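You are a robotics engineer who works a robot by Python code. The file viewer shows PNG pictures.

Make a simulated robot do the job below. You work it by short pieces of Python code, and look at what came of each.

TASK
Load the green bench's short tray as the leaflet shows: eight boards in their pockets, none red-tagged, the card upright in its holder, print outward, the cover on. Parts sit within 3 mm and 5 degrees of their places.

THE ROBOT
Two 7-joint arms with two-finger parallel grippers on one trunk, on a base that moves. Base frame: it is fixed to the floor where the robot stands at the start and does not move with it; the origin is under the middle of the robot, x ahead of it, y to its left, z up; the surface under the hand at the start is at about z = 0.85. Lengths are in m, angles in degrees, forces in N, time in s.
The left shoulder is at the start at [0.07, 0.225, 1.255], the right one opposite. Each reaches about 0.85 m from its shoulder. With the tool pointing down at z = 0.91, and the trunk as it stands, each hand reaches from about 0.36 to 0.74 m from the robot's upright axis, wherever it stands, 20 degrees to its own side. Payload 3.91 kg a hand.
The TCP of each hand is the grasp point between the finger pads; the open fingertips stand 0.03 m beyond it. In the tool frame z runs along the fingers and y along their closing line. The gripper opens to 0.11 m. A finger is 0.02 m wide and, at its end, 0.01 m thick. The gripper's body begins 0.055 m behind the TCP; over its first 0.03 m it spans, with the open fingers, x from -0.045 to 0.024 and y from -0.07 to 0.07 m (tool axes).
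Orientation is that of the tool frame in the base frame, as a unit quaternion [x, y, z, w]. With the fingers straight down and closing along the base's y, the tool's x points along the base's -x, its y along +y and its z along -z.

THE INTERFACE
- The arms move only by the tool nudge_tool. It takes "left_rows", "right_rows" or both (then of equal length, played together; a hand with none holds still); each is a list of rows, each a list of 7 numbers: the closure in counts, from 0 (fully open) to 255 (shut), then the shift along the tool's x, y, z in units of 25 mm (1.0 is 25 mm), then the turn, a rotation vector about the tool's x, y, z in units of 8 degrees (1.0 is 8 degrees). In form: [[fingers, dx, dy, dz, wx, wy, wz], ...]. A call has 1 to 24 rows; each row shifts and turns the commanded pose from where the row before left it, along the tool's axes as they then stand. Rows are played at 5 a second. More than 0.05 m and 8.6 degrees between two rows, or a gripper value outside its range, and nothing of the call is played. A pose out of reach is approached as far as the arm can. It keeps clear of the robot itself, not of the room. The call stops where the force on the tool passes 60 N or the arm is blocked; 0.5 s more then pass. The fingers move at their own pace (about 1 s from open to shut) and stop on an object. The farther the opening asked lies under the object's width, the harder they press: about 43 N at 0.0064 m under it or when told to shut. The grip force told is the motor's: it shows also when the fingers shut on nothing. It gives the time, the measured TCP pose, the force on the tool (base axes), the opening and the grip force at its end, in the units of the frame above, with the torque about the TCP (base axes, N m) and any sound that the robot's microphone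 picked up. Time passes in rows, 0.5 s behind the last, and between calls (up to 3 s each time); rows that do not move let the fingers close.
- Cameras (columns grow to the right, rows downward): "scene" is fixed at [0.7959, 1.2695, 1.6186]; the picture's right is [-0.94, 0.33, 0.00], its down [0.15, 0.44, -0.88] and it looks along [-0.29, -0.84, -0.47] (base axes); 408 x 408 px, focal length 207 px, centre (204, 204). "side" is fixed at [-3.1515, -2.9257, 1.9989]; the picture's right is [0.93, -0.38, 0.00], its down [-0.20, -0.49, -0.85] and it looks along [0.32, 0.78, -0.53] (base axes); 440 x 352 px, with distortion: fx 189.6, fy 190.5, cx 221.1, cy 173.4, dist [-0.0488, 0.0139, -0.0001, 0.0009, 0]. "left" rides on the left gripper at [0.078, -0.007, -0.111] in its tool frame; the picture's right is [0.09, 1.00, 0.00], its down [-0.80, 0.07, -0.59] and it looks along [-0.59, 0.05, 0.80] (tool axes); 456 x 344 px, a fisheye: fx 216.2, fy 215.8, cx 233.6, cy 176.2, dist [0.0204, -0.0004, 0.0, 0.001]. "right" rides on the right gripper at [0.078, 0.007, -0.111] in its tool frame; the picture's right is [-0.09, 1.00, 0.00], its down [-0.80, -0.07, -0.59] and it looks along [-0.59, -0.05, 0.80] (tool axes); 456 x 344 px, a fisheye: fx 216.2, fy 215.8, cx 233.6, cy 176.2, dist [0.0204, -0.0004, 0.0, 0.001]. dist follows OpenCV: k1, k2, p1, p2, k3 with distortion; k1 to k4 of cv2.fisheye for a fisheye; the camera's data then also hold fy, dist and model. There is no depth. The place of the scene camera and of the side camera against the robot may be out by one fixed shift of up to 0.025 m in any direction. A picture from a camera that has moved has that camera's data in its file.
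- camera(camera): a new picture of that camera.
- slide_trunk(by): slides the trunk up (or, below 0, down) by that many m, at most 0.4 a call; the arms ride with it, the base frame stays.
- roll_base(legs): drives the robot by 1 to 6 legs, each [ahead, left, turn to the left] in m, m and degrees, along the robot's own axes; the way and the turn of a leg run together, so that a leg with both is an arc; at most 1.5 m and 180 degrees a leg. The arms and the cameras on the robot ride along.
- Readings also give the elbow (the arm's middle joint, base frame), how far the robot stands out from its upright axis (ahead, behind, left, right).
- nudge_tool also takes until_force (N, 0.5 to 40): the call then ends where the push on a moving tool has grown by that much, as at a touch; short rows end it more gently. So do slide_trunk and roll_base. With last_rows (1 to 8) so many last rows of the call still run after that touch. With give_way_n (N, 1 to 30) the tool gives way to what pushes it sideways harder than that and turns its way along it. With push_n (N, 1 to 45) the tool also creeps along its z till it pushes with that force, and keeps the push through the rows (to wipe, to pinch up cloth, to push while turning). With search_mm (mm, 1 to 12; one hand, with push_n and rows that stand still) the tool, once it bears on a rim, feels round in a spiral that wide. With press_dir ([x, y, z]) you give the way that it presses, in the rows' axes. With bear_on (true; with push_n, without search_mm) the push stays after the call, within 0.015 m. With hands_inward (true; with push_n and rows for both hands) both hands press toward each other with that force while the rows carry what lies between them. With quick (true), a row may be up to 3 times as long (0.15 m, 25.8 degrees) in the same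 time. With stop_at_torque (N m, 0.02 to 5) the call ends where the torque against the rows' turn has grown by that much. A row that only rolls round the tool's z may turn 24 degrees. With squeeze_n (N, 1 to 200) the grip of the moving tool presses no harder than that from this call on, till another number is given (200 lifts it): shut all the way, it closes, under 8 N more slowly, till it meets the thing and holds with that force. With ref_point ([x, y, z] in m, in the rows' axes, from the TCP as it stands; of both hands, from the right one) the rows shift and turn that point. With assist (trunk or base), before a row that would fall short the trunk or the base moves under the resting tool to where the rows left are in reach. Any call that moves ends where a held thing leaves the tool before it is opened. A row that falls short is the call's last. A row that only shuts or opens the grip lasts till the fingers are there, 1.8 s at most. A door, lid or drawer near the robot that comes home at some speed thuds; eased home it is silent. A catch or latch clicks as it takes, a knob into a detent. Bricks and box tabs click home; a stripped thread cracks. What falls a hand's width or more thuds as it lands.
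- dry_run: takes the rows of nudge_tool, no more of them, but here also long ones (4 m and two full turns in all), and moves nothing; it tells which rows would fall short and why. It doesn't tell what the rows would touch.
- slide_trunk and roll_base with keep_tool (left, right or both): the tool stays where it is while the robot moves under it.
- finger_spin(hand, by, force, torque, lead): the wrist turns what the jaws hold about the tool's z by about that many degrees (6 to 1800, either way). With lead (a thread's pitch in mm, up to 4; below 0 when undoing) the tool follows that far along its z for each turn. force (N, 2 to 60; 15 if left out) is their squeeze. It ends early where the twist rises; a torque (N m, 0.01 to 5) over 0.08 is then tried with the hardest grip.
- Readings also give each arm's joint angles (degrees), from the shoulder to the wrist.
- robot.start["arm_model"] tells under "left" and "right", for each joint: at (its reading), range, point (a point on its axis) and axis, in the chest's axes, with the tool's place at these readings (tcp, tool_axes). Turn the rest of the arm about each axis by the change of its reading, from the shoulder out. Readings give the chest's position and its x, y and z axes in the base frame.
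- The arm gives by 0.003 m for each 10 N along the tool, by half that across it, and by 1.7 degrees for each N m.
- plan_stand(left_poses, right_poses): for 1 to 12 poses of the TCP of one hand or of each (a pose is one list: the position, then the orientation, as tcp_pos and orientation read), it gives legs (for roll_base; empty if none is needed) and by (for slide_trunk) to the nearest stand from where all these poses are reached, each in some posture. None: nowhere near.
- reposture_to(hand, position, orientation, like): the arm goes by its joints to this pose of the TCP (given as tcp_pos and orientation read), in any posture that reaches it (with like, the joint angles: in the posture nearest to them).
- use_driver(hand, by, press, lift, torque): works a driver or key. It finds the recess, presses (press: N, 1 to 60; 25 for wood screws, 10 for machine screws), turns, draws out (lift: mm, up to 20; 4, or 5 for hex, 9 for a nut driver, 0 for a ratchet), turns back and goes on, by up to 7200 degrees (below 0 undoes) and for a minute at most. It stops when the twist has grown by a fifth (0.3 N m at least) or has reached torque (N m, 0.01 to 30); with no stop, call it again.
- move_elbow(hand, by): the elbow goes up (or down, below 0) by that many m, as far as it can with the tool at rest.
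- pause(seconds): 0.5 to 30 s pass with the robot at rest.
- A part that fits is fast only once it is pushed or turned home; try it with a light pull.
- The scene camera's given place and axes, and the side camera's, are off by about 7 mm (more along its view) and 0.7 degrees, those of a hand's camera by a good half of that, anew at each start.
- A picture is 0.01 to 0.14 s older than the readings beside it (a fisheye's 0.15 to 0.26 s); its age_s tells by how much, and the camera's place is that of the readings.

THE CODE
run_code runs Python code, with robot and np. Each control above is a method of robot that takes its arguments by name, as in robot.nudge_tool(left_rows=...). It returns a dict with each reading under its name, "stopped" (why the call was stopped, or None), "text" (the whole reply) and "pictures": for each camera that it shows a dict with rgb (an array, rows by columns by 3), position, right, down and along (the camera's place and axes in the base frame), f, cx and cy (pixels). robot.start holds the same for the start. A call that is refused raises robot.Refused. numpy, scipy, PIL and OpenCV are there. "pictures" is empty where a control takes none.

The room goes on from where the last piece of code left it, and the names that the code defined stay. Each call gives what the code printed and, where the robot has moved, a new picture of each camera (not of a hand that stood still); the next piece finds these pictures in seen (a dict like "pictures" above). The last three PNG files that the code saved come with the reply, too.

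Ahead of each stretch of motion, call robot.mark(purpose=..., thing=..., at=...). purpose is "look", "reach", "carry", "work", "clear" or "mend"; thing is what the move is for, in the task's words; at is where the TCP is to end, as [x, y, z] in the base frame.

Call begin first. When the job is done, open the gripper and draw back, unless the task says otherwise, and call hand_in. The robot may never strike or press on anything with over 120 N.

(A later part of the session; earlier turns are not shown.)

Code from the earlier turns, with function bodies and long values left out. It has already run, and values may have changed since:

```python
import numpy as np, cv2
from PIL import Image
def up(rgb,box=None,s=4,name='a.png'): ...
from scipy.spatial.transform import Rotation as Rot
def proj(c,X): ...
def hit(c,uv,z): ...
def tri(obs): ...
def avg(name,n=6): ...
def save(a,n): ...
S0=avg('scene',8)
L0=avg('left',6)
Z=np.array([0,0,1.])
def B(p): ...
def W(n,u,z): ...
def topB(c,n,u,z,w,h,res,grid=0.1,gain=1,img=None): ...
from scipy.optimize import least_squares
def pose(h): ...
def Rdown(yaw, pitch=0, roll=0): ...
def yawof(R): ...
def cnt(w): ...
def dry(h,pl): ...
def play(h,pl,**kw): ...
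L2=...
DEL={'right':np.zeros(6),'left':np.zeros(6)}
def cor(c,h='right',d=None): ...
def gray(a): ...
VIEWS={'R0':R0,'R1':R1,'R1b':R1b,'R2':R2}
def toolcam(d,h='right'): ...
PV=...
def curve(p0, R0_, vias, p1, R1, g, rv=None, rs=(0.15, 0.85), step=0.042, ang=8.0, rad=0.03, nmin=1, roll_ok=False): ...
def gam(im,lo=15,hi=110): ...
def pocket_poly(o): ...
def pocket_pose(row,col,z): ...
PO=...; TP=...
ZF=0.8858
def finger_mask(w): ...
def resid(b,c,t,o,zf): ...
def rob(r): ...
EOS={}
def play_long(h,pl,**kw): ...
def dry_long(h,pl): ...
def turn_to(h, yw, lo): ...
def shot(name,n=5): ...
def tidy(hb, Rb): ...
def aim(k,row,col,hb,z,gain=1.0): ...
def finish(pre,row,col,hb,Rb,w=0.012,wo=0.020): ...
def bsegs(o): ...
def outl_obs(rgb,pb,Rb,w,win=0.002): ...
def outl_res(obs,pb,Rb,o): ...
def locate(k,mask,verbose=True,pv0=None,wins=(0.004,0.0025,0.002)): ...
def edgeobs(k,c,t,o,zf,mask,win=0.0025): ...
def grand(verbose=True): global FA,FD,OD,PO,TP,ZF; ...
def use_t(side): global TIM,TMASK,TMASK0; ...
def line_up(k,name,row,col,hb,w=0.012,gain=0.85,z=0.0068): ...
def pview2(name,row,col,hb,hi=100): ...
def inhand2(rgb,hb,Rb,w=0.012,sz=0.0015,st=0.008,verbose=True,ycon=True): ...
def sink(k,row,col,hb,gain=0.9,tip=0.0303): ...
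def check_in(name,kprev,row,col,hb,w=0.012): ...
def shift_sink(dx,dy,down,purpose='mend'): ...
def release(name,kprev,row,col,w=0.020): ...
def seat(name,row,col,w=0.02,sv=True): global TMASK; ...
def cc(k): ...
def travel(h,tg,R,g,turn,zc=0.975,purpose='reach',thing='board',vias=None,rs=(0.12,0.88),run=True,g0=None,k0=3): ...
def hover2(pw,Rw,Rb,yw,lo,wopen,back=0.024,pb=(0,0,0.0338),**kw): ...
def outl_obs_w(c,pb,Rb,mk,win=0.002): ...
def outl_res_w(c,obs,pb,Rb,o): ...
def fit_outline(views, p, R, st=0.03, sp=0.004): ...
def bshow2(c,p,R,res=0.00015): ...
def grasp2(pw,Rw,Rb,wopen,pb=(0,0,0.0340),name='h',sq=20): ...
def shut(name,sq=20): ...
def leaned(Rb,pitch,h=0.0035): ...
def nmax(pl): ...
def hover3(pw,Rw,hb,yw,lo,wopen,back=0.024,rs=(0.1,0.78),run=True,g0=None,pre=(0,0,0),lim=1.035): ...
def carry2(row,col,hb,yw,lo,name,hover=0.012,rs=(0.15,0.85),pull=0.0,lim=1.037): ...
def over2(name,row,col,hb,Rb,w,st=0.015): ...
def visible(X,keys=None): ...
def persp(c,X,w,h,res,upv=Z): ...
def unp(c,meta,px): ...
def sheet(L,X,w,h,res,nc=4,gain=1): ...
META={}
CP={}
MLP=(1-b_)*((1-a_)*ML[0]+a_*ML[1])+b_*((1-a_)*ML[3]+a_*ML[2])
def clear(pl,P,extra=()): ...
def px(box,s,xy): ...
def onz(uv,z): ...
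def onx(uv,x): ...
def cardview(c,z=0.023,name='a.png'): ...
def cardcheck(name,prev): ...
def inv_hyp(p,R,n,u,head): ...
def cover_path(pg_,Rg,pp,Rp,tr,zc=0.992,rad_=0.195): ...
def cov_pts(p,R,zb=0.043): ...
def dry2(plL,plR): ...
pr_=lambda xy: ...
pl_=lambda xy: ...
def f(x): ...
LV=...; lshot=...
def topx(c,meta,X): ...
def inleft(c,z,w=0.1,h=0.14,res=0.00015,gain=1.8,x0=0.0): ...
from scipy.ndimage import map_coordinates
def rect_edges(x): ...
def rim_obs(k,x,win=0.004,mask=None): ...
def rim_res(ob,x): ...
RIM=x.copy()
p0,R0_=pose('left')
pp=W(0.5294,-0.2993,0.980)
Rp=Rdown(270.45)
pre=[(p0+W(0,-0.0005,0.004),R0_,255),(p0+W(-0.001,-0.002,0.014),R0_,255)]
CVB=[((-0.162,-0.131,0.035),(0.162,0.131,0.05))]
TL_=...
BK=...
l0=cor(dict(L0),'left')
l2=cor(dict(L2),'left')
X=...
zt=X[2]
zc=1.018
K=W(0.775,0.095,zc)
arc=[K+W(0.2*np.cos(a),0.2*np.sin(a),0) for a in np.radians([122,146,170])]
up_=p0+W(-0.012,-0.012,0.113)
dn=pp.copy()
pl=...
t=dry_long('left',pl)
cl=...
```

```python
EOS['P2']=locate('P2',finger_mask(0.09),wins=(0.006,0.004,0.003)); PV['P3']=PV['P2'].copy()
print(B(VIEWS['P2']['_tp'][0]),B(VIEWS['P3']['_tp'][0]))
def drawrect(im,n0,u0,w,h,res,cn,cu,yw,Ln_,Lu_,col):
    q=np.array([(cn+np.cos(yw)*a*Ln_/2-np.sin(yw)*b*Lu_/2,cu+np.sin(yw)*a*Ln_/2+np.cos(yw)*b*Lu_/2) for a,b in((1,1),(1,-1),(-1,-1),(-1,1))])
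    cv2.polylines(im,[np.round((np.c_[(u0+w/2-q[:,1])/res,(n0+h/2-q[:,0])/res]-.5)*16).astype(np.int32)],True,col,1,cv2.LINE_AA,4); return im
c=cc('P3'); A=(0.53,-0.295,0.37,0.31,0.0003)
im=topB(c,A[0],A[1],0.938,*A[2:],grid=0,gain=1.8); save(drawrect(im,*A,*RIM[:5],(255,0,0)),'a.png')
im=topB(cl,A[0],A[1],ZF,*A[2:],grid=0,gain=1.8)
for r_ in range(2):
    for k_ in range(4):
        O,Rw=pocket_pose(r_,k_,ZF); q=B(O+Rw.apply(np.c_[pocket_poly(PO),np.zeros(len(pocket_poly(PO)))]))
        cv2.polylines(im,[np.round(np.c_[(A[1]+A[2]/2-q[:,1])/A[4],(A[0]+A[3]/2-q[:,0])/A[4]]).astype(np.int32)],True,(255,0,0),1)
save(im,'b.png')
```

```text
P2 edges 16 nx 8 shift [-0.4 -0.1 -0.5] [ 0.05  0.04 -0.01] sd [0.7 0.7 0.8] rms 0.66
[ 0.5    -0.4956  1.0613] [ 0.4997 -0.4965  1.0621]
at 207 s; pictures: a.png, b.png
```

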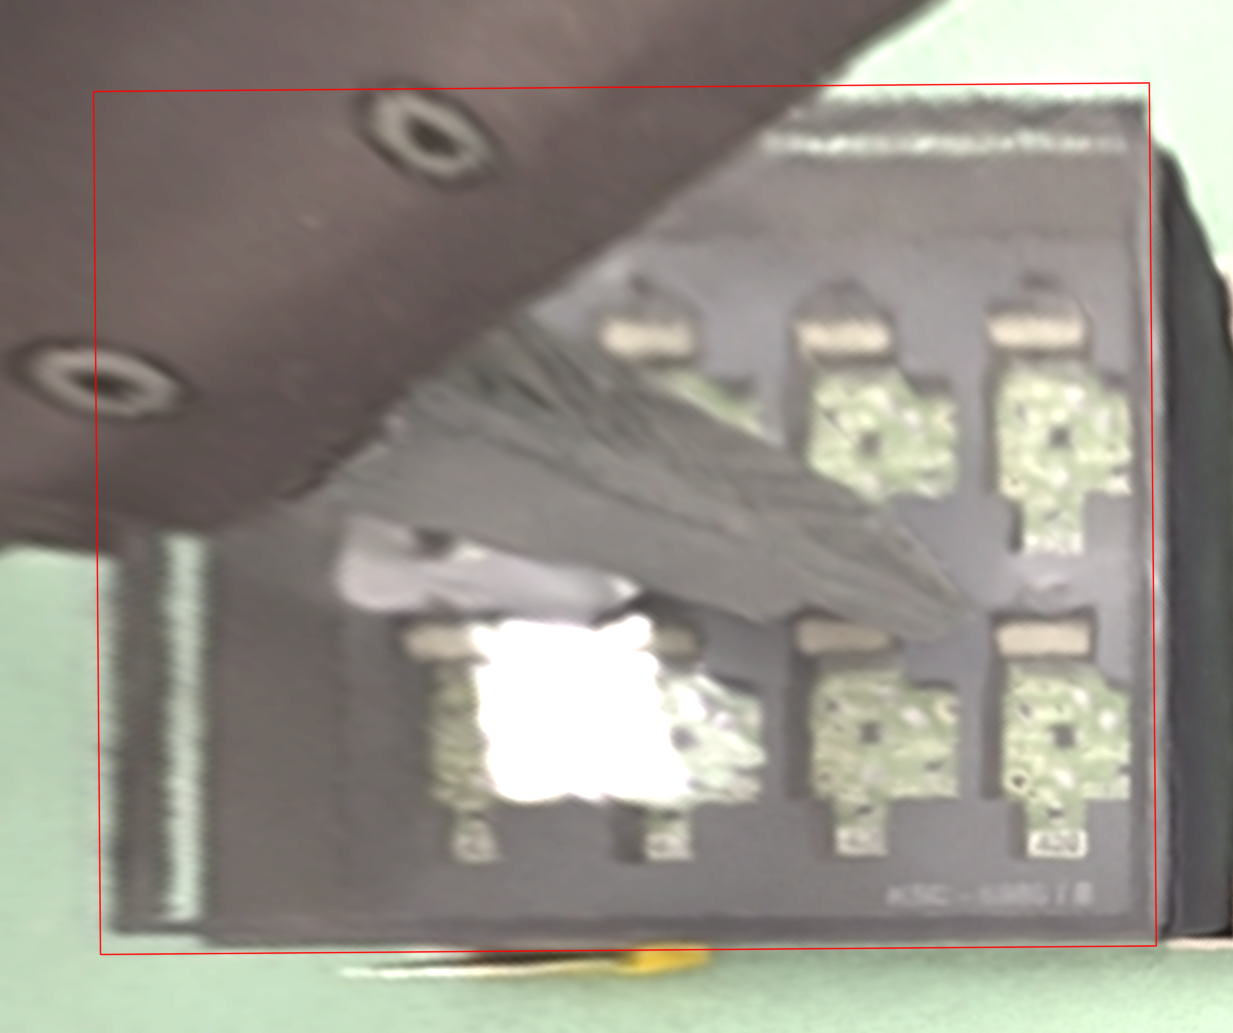

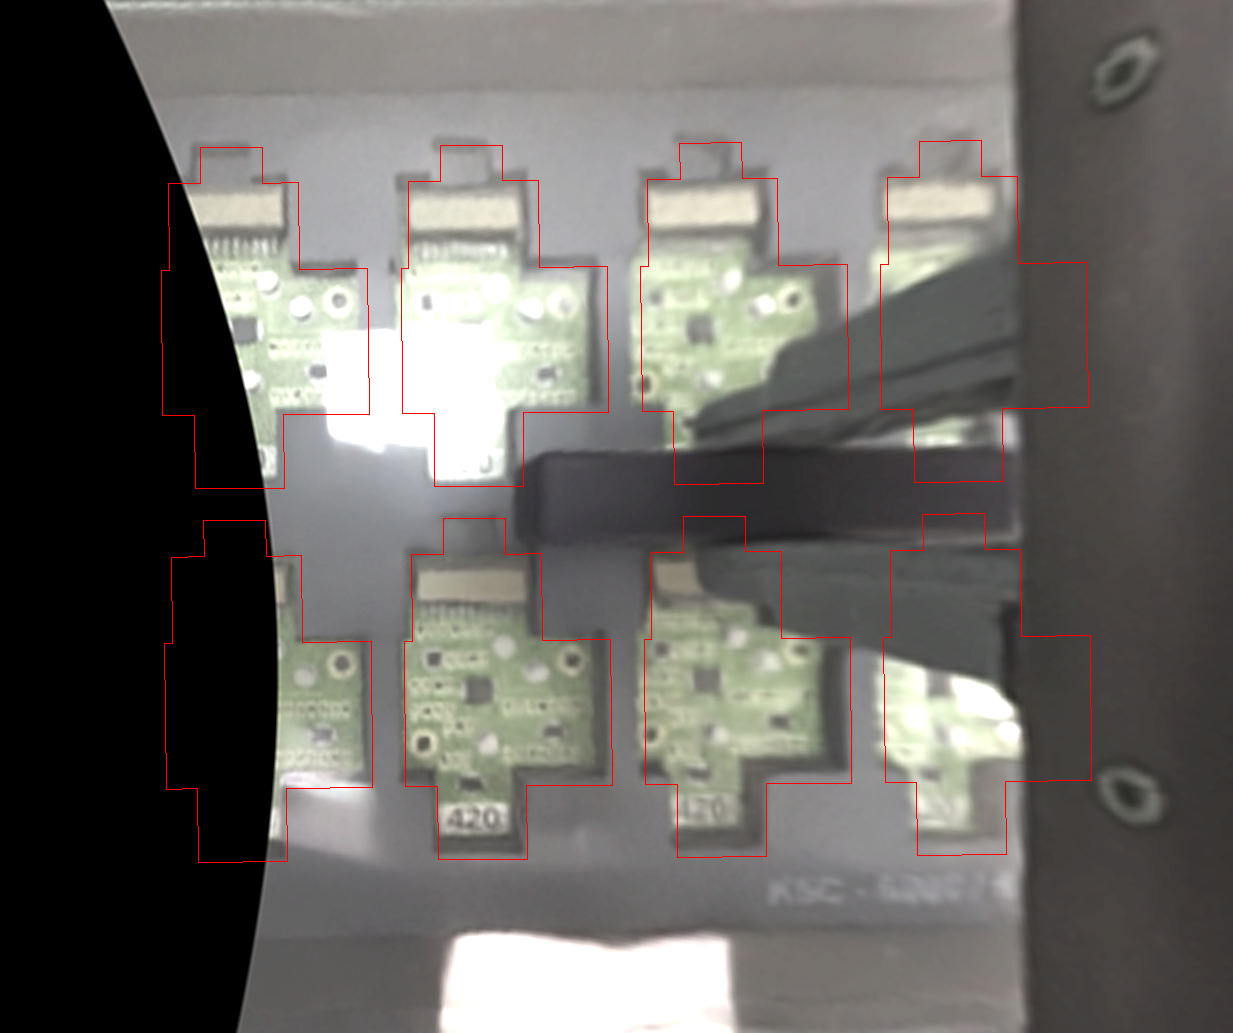

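```python
def lmask(w=0.0176):
    tc=toolcam(DEL['left'],'left'); m=np.zeros((344,456),np.uint8)
    for s_ in(-1,1):
        pts=[(x,s_*(w/2+y),z) for x,y,z in [(a_*0.0095,b_,0.031) for a_ in(-1,1) for b_ in(-0.001,0.010)]+[(a_*0.013,b_,0.0) for a_ in(-1,1) for b_ in(-0.001,0.018)]+[(a_*0.016,b_,-0.055) for a_ in(-1,1) for b_ in(-0.001,0.02)]]
        cv2.fillConvexPoly(m,cv2.convexHull(np.round(proj(tc,np.array(pts))).astype(np.int32)),1)
    pts=[(x,y,z) for x in(-0.046,0.049) for y in(-0.0105,0.0105) for z in(0.012,0.042)]; cv2.fillConvexPoly(m,cv2.convexHull(np.round(proj(tc,np.array(pts))).astype(np.int32)),1)
    cv2.fillPoly(m,[np.array([(40,344),(40,280),(72,220),(94,186),(370,202),(390,240),(412,300),(412,344)],np.int32)],1); return m
LPV={}
def lcam(k,pv):
    c=cor(LV[k],'left'); p,_=LV[k]['_tp']; Rw=Rot.from_rotvec(pv[3:]); c['position']=p+Rw.apply(c['position']-p)+pv[:3]
    for a in('right','down','along'): c[a]=Rw.apply(c[a])
    return c
def locateL(k,pv,w=0.0176):
    G=gray(LV[k]['rgb']); m=lmask(w)|cv2.dilate((G>165).astype(np.uint8),np.ones((5,5),np.uint8))
    for win in(0.003,0.0022,0.002):
        c=lcam(k,pv); c['rgb']=np.clip((c['rgb'].astype(float)-45)*1.8,0,255).astype(np.uint8)
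        EO=edgeobs(k,c,TP,PO,ZF,m,win)
        def f(x):
            c=lcam(k,x); return np.r_[rob(np.array([resid(b,c,TP,PO,ZF)/(0.3*b['px']) for b in EO])),x[:3]/0.003,x[3:5]/np.radians(0.25),x[5]/np.radians(0.5)]
        s=least_squares(f,pv,x_scale=0.001); pv=s.x
    sd=np.sqrt(np.diag(np.linalg.inv(s.jac.T@s.jac)))
    print(k,'edges',len(EO),'nx',sum(b['wi']<6 for b in EO),'shift',np.round(B(pv[:3])*1000,1),np.round(np.degrees(pv[3:]),2),'sd',np.round(sd[:3]*1000,1),'rms',round(float(np.sqrt(np.mean(s.fun[:len(EO)]**2))),2))
    LPV[k]=pv; p,R=LV[k]['_tp']; return p+pv[:3],Rot.from_rotvec(pv[3:])*R
pvL,RvL=locateL('C6',np.r_[W(-0.0023,-0.0023,0),0,0,np.radians(-0.4)]); print(B(pvL),yawof(RvL),B(RvL.as_matrix()[:,2]))
# lip edges in the tool frame
def lip_in_hand(k,z):
    tc=toolcam(DEL['left'],'left'); G=LV[k]['rgb'].astype(float); G=G[...,1]; out={}
    for s_ in(-1,1):
        xs=np.linspace(-0.06,0.10,17); ys=[]
        for x_ in xs:
            dd=np.linspace(0.121,0.134,53); X=np.stack(np.broadcast_arrays(x_+np.linspace(-.004,.004,5)[None,:],s_*dd[:,None],z),-1); uv=proj(tc,X)
            pr=map_coordinates(G,[uv[...,1],uv[...,0]],order=3).mean(1); lo,hi=pr[:8].mean(),pr[-8:].mean(); i=np.where(pr>(lo+hi)/2)[0][0]
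            ys.append(np.interp((lo+hi)/2,pr[i-1:i+1],dd[i-1:i+1])*s_ if i>0 else np.nan)
        ys=np.array(ys); ok=np.isfinite(ys); out[s_]=np.polyfit(xs[ok],ys[ok],1)
    print(k,z,'edges',np.round(out[-1][1]*1000,2),np.round(out[1][1]*1000,2),'mid',np.round((out[1][1]+out[-1][1])*500,2),'slopes deg',np.round(np.degrees([out[-1][0],out[1][0]]),2)); return out
for z in(0.040,0.042): o=lip_in_hand('C5',z)
save(np.hstack([inleft(LV['C5'],0.0138,w=0.05,h=0.11,res=0.00012,gain=2.2),inleft(LV['C6'],0.0138,w=0.05,h=0.11,res=0.00012,gain=2.2)]),'a.png')
save(inleft(LV['C6'],0.040,w=0.32,h=0.22,res=0.0003,gain=1.7,x0=0.025),'b.png')
c=cc('P3'); tl=[]
for n_,u_ in((0.645,-0.445),(0.415,-0.445),(0.415,-0.155)):
    A=(n_,u_,0.06,0.06,0.00012); tl.append(drawrect(topB(c,n_,u_,0.938,*A[2:],grid=0.01,gain=2.0),*A,*RIM[:5],(255,0,0)))
save(np.hstack(tl),'c.png')
```

```text
C6 edges 20 nx 6 shift [-2.4 -1.3 -1. ] [-0.26  0.16 -0.58] sd [0.4 0.3 0.2] rms 0.83
[ 0.5281 -0.3012  0.976 ] -90.1080864617386 [ 0.0026 -0.0074 -1.    ]
C5 0.04 edges -124.79 126.99 mid 1.1 slopes deg [-0.63 -0.35]
C5 0.042 edges -126.29 128.71 mid 1.21 slopes deg [-0.72 -0.3 ]
at 207 s; pictures: a.png, b.png, c.png
```

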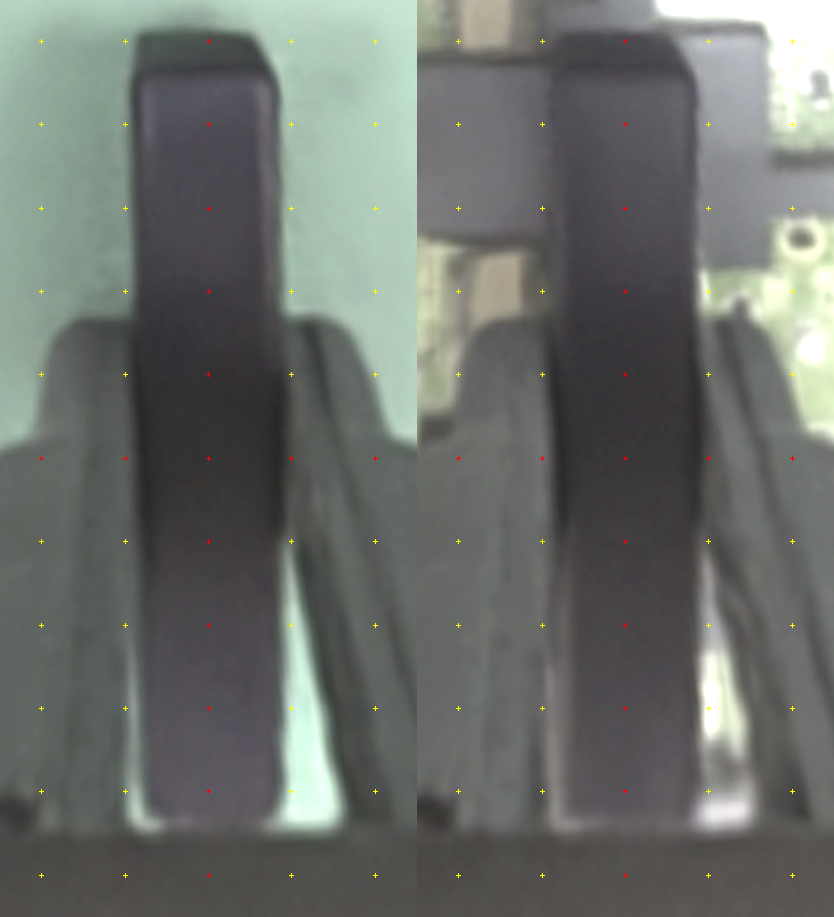

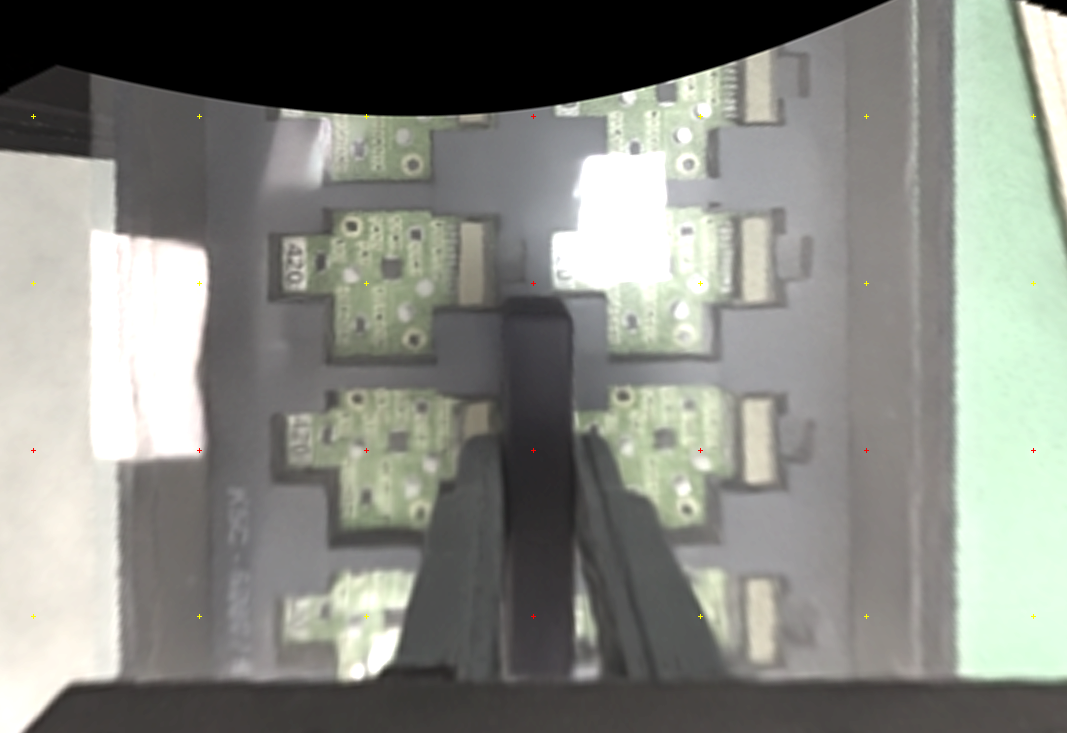

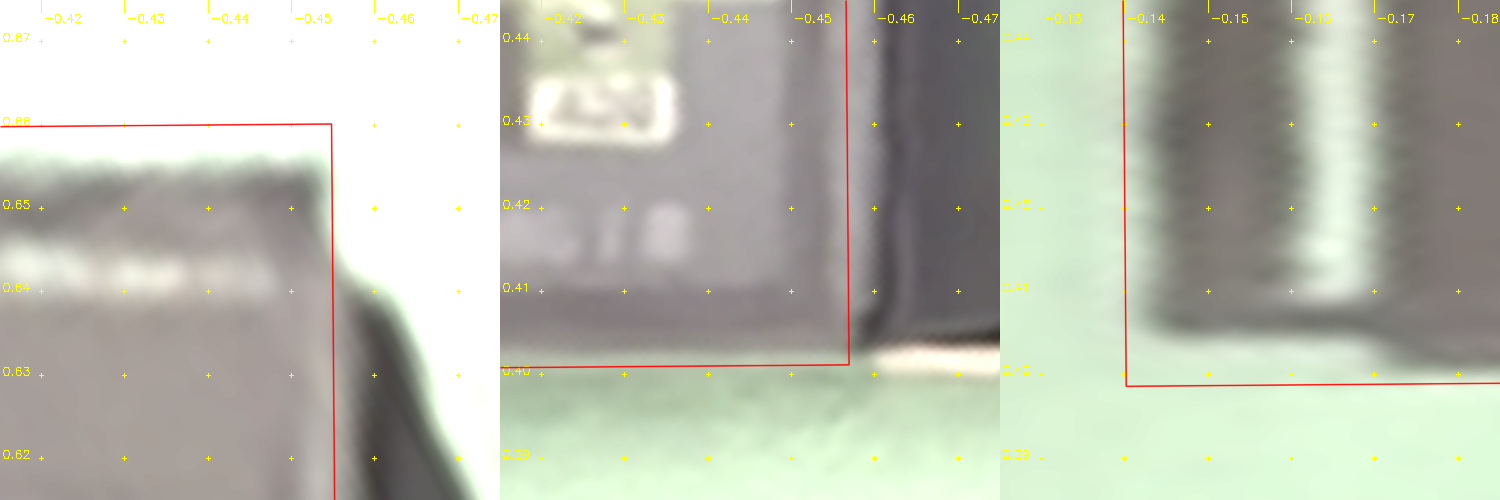

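```python
p0,R0_=pose('left'); p1=p0+W(0.0,0.0024,-0.0045)
robot.mark(purpose='carry',thing='cover',at=[float(x) for x in p1])
r=play('left',[(p0+(p1-p0)*np.array([.75,.75,.5]),R0_,255),(p1,R0_,255)])
PBC=np.array([0.0015,0.0011,0.040])
def covercheck(kl,kr,prev,zr=None):
    lshot(kl,10); shot(kr,10); PV[kr]=PV['P2'].copy()
    pv_,Rv=locateL(kl,LPV[prev].copy()); C=pv_+Rv.apply(PBC); print('tool',B(pv_),'cover centre off mm',np.round((B(C)[:2]-RIM[:2])*1000,1),'z',round(C[2],4),'yaw',round(yawof(Rv)+90+0.5-np.degrees(RIM[2]),2),B(Rv.as_matrix()[:,2]))
    c=cc(kr); tl=[]; z=C[2]+0.003 if zr is None else zr
    for n_,u_ in((0.645,-0.445),(0.415,-0.445),(0.415,-0.155)):
        A=(n_,u_,0.06,0.06,0.00012); tl.append(drawrect(topB(c,n_,u_,z,*A[2:],grid=0.01,gain=1.7),*A,*RIM[:5],(255,0,0)))
    save(np.hstack(tl),'c.png'); return pv_,Rv
pvL,RvL=covercheck('C7','P4','C6')
```

```text
left t 208.0 B [ 0.5316 -0.2988  0.9733] yaw -89.52 z [ 0.0017 -0.0011 -1.    ] w 0.0176 gf 43.0 F [-0.1, -0.3, -3.0] q [90.1, -11.9, -111.9, 87.1, -68.0, 0.9, 109.0] stop None
C7 edges 22 nx 8 shift [-2.7 -1.6 -1.2] [-0.24  0.07 -0.57] sd [0.4 0.3 0.2] rms 0.9
tool [ 0.5289 -0.3003  0.9721] cover centre off mm [ 0.7 -1.6] z 0.9321 yaw -0.06 [ 0.0022 -0.0054 -1.    ]
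at 208 s; pictures: scene, left, side, c.png
```

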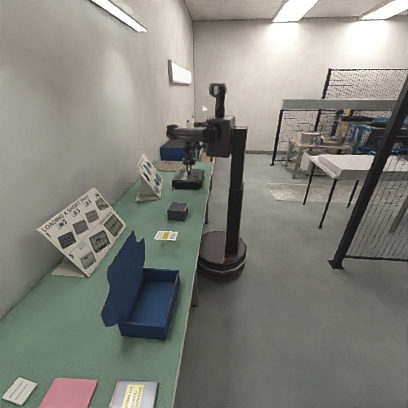

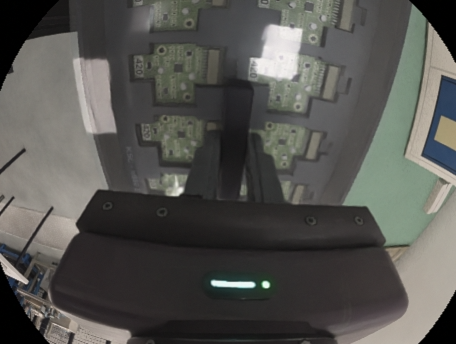

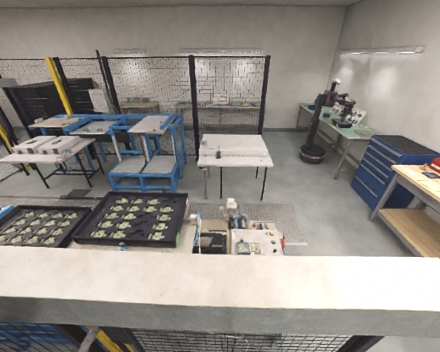

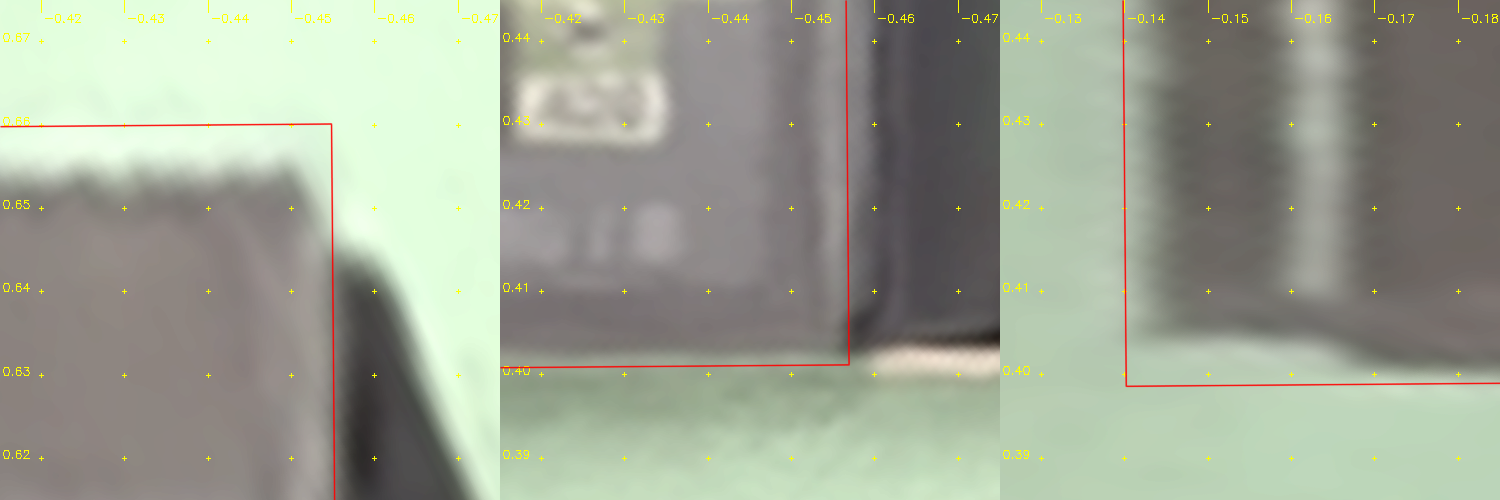

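```python
p0,R0_=pose('left'); p1=p0+W(-0.0006,0.0012,-0.001); p2=p1.copy(); p2[2]=p0[2]-0.018
n_=8; pl=[(p1,R0_,255)]+[(p1+(p2-p1)*(i+1)/n_,R0_,255) for i in range(n_)]
robot.mark(purpose='carry',thing='cover',at=[float(x) for x in p1-Z*0.012])
r=play('left',pl,until_force=7); print(r['left_moment'],[l for l in r['text'].split('\n') if 'sound' in l or 'heard' in l])
pvL,RvL=covercheck('C8','P5','C7'); up(VIEWS['P5']['rgb'],(190,10,430,220),5,'a.png')
```

```text
left t 210.3 B [ 0.5305 -0.2974  0.9602] yaw -89.27 z [ 0.0023 -0.0038 -1.    ] w 0.0176 gf 42.7 F [-0.4, -2.7, -2.4] q [88.4, -11.9, -113.2, 86.4, -66.8, -0.5, 108.7] stop stopped in row 9 (left hand): the force on the tool changed by as much as was asked; the commanded pose now lies on the row's line, as far along as the tool got
[-0.08, 0.02, 0.09] []
C8 edges 23 nx 9 shift [-3.  -2.7 -1.4] [-0.04  0.09 -0.59] sd [0.3 0.2 0.2] rms 0.89
tool [ 0.5275 -0.3001  0.9588] cover centre off mm [-0.7 -1.3] z 0.9188 yaw 0.18 [ 0.0011 -0.0052 -1.    ]
at 210 s; pictures: scene, left, side, c.png, a.png
```

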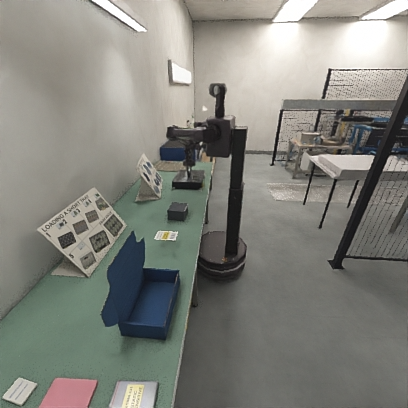

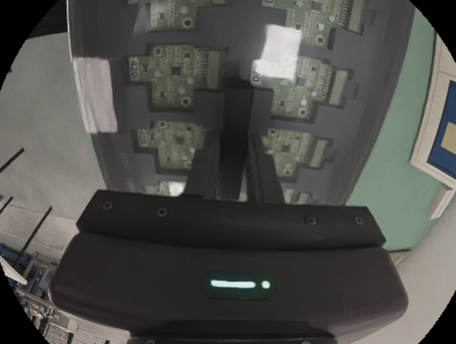

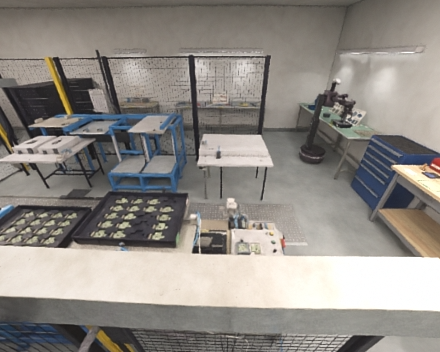

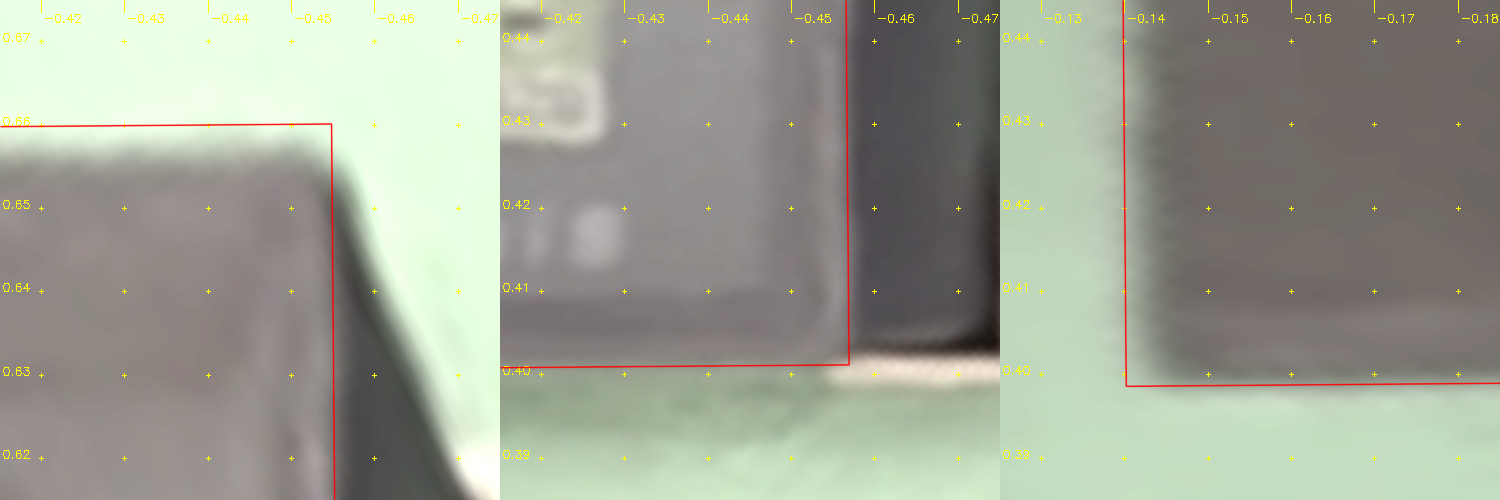

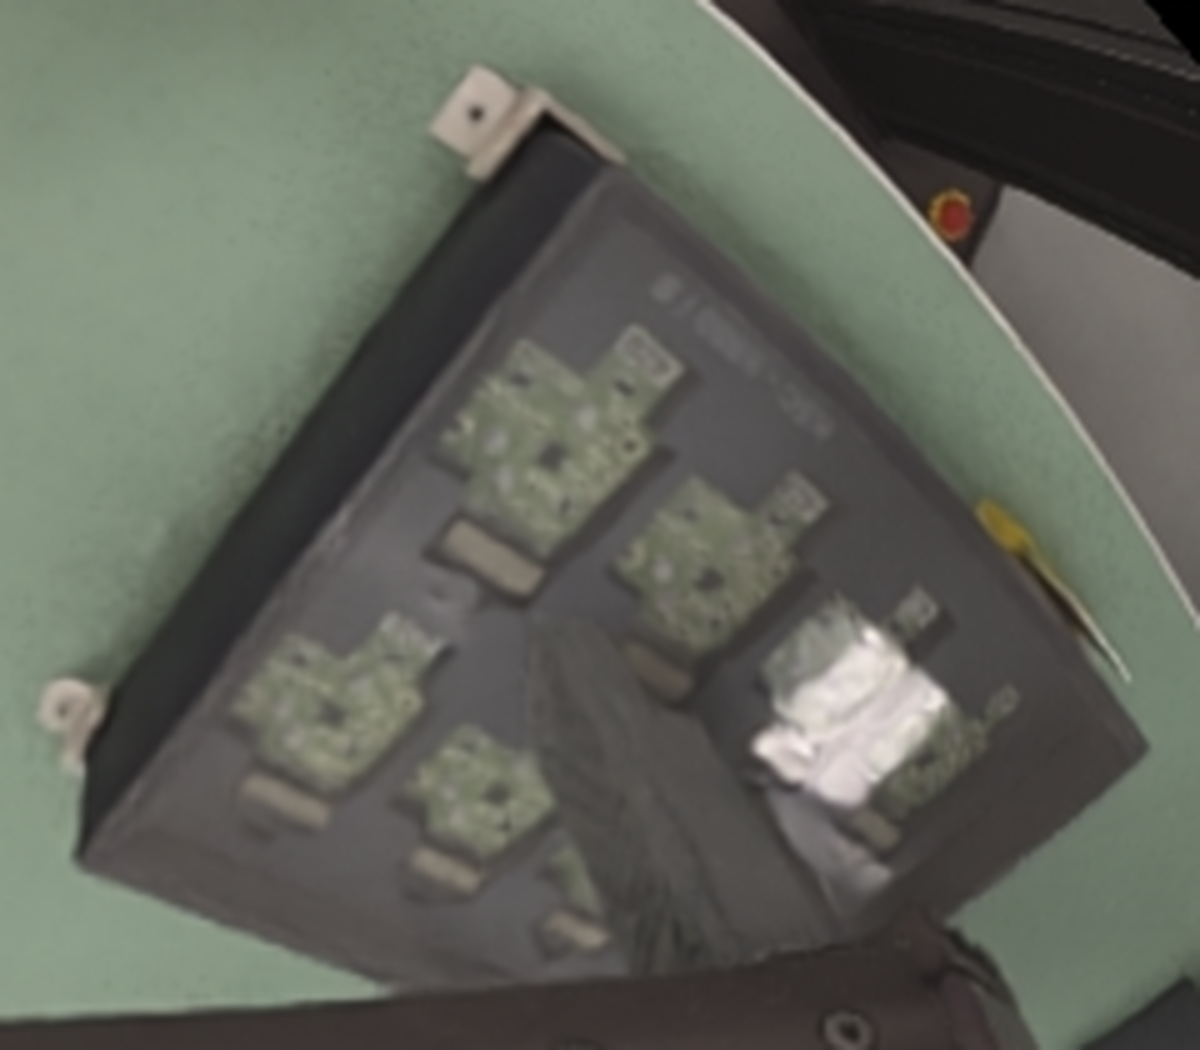

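```python
p0,R0_=pose('left')
robot.mark(purpose='work',thing='cover',at=[float(x) for x in p0-Z*0.001])
r=play('left',[(p0-Z*d,R0_,255) for d in(0.002,0.004,0.0055,0.0055,0.0055)]); print(r['left_moment'],r.get('left_mean force'),[l for l in r['text'].split('\n') if 'sound' in l or 'heard' in l])
pvL,RvL=covercheck('C9','P6','C8')
```

```text
left t 211.4 B [ 0.5305 -0.2974  0.96  ] yaw -89.27 z [ 0.0017 -0.0011 -1.    ] w 0.0176 gf 42.8 F [1.1, -0.8, 13.5] q [88.3, -12.2, -113.2, 85.9, -66.9, -0.4, 108.3] stop None
[0.06, 0.1, 0.03] [0.37, -1.13, 11.74] []
C9 edges 22 nx 9 shift [-2.6 -2.5 -1.4] [-0.14  0.3  -0.68] sd [0.4 0.2 0.2] rms 0.62
tool [ 0.5279 -0.2999  0.9586] cover centre off mm [-0.4 -1.1] z 0.9186 yaw 0.09 [-0.0021 -0.0055 -1.    ]
at 211 s; pictures: scene, side, c.png
```

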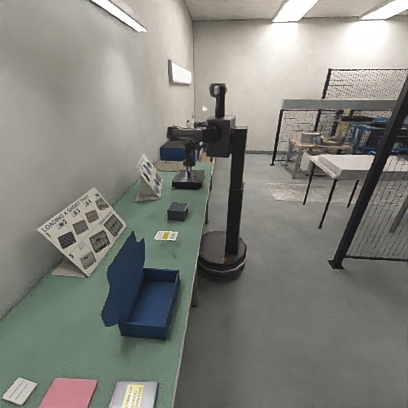

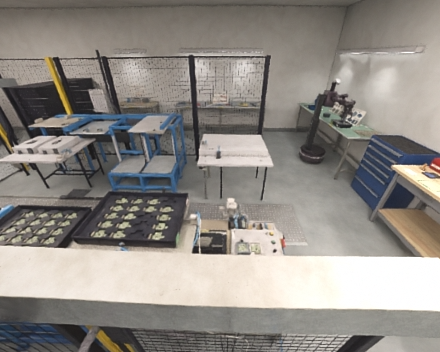

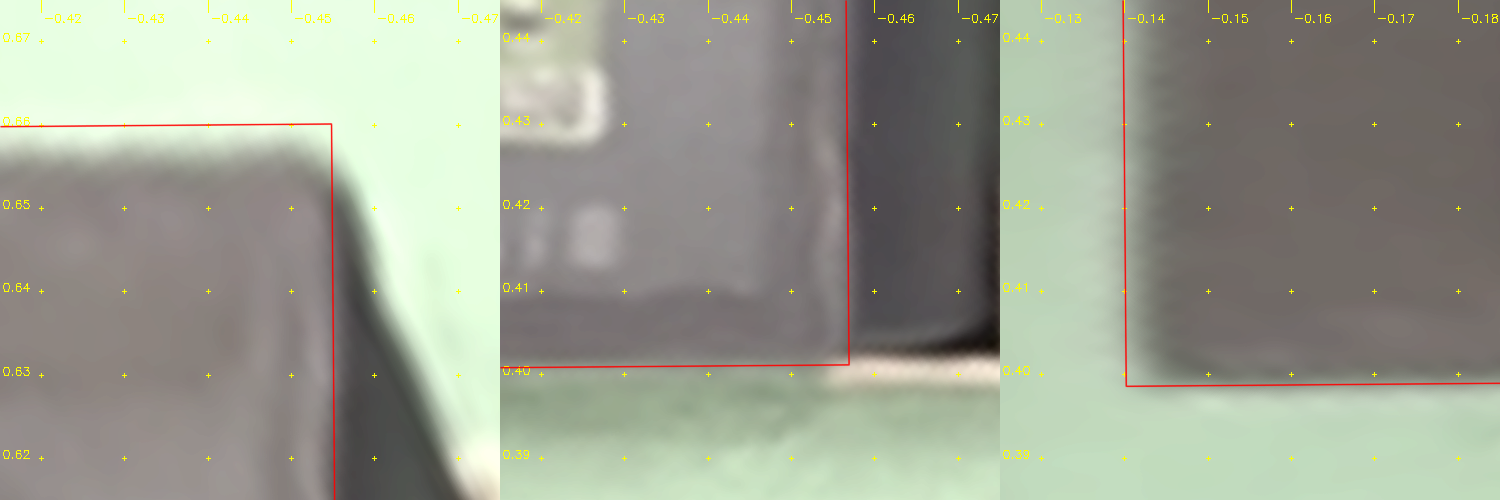

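```python
p0,R0_=pose('left'); pe=W(0.575,-0.09,1.09); Re=Rdown(270.7,10)
p1=p0+Z*0.0045
pl=[(p1,R0_,255),(p1,R0_,cnt(0.045))]
cv_=curve(p1,R0_,[p1+Z*0.085],pe,Re,0,rs=(0.3,0.9),rad=0.04); cv_=[(a,b,cnt(0.06) if i<1 else 0) for i,(a,b,_) in enumerate(cv_)]
pl+=cv_; t=dry('left',pl); print(len(pl),clear(pl,MLP).min(),t)
if 'every row' in t:
    robot.mark(purpose='clear',thing='cover',at=[float(x) for x in pe])
    r=play('left',pl); print([l for l in r['text'].split('\n') if 'sound' in l or 'heard' in l])
    cl=lshot('Z1',12); shot('Z2',12)
    up(cl['rgb'],None,3,'a.png'); up(VIEWS['Z2']['rgb'],(190,10,430,220),5,'b.png')
```

```text
11 0.231 every row is in reach
left t 214.8 B [ 0.5759 -0.0884  1.0877] yaw -89.43 z [ 0.0019 -0.1713 -0.9852] w 0.1099 gf 0.0 F [0.0, 0.1, 0.3] q [110.3, 41.2, -112.7, 130.6, -63.5, 4.3, 97.9] stop None
[]
at 215 s; pictures: scene, left, side, a.png, b.png
```

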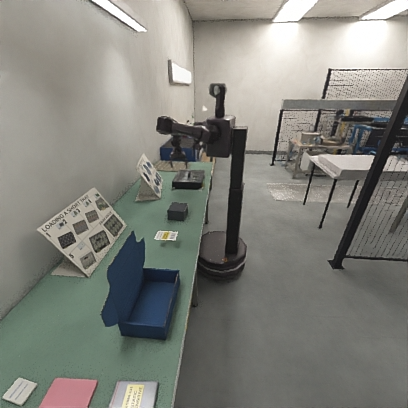

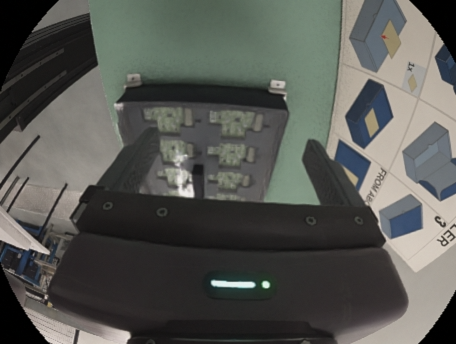

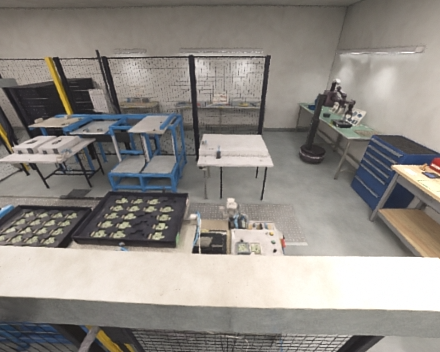

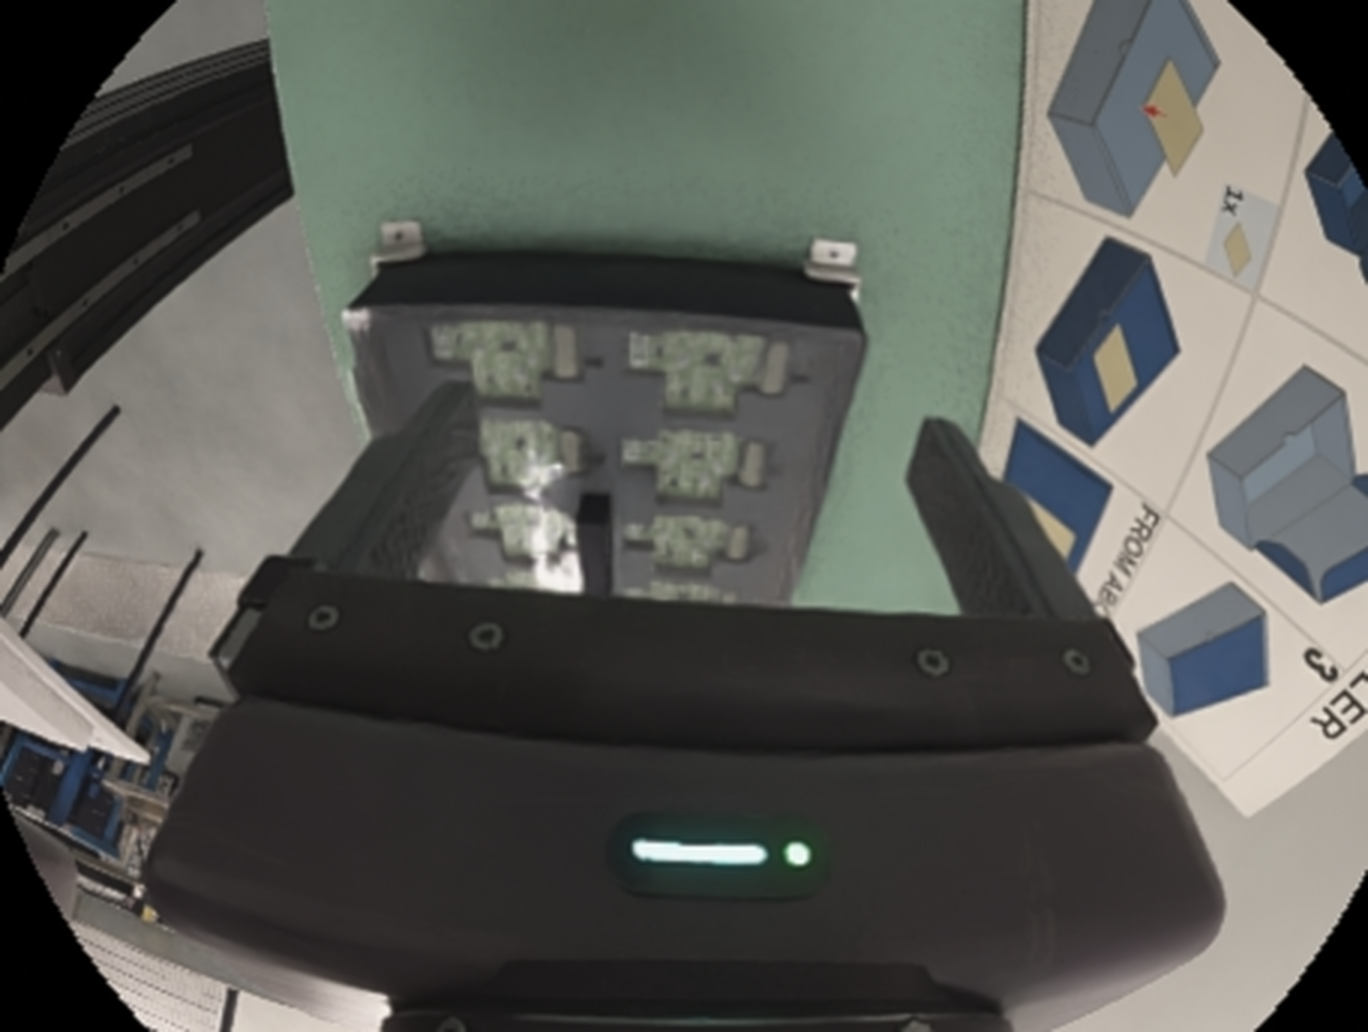

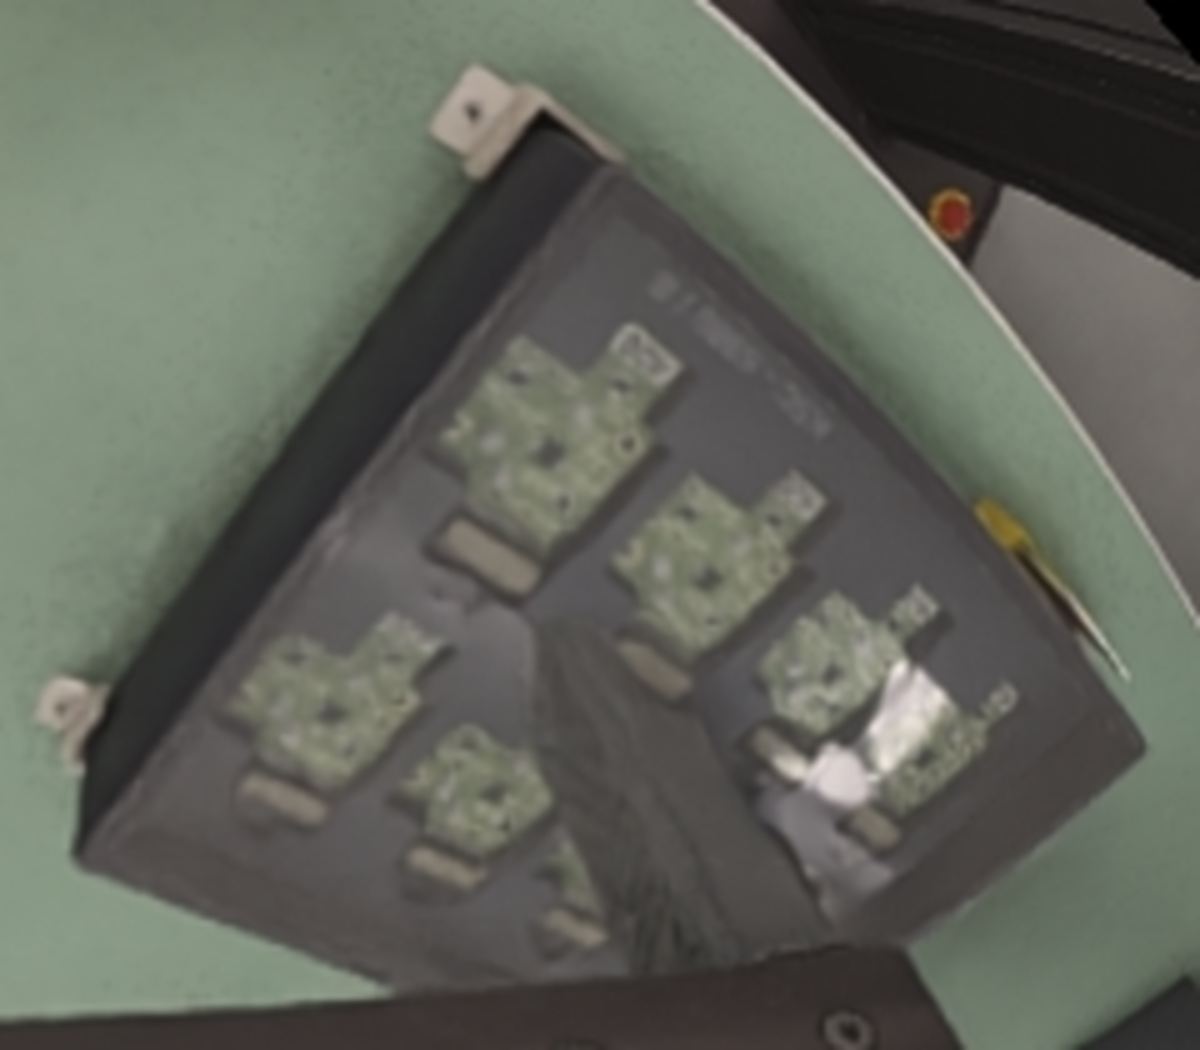

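```python
PV['Z2']=PV['P2'].copy(); c=cc('Z2')
im,META['Z2']=persp(c,W(0.391,-0.2087,0.89),0.10,0.09,0.00015); im=np.ascontiguousarray(gam(im,0,170).astype(np.uint8))
for u_ in(-0.2364,-0.1812):
    for z in(0.877,0.912): cv2.drawMarker(im,topx(c,META['Z2'],W(0.391+(-0.2087-u_)*0.009,u_,z)),(255,0,0),0,12,1)
c9=lcam('C6',LPV['C6']); im2,m2=persp(c9,W(0.966,-0.406,0.865),0.12,0.09,0.00015); im2=np.ascontiguousarray(im2)
for k in('sFR','sFL','sBR'): cv2.drawMarker(im2,topx(c9,m2,CP[k]),(255,0,0),0,14,1)
save(np.hstack([im,im2]),'a.png')
save(np.hstack([topB(cc('R1'),0.78,-0.72,0.868,0.4,0.5,0.0008,grid=0.1),topB(c,0.78,-0.72,0.868,0.4,0.5,0.0008,grid=0.1)]),'b.png')
S3=avg('scene',12); save(np.hstack([np.array(Image.fromarray(x['rgb']).crop((20,140,230,350)).resize((735,735),Image.LANCZOS)) for x in(S0,S3)]),'c.png')
```

```text
at 215 s; pictures: a.png, b.png, c.png
```

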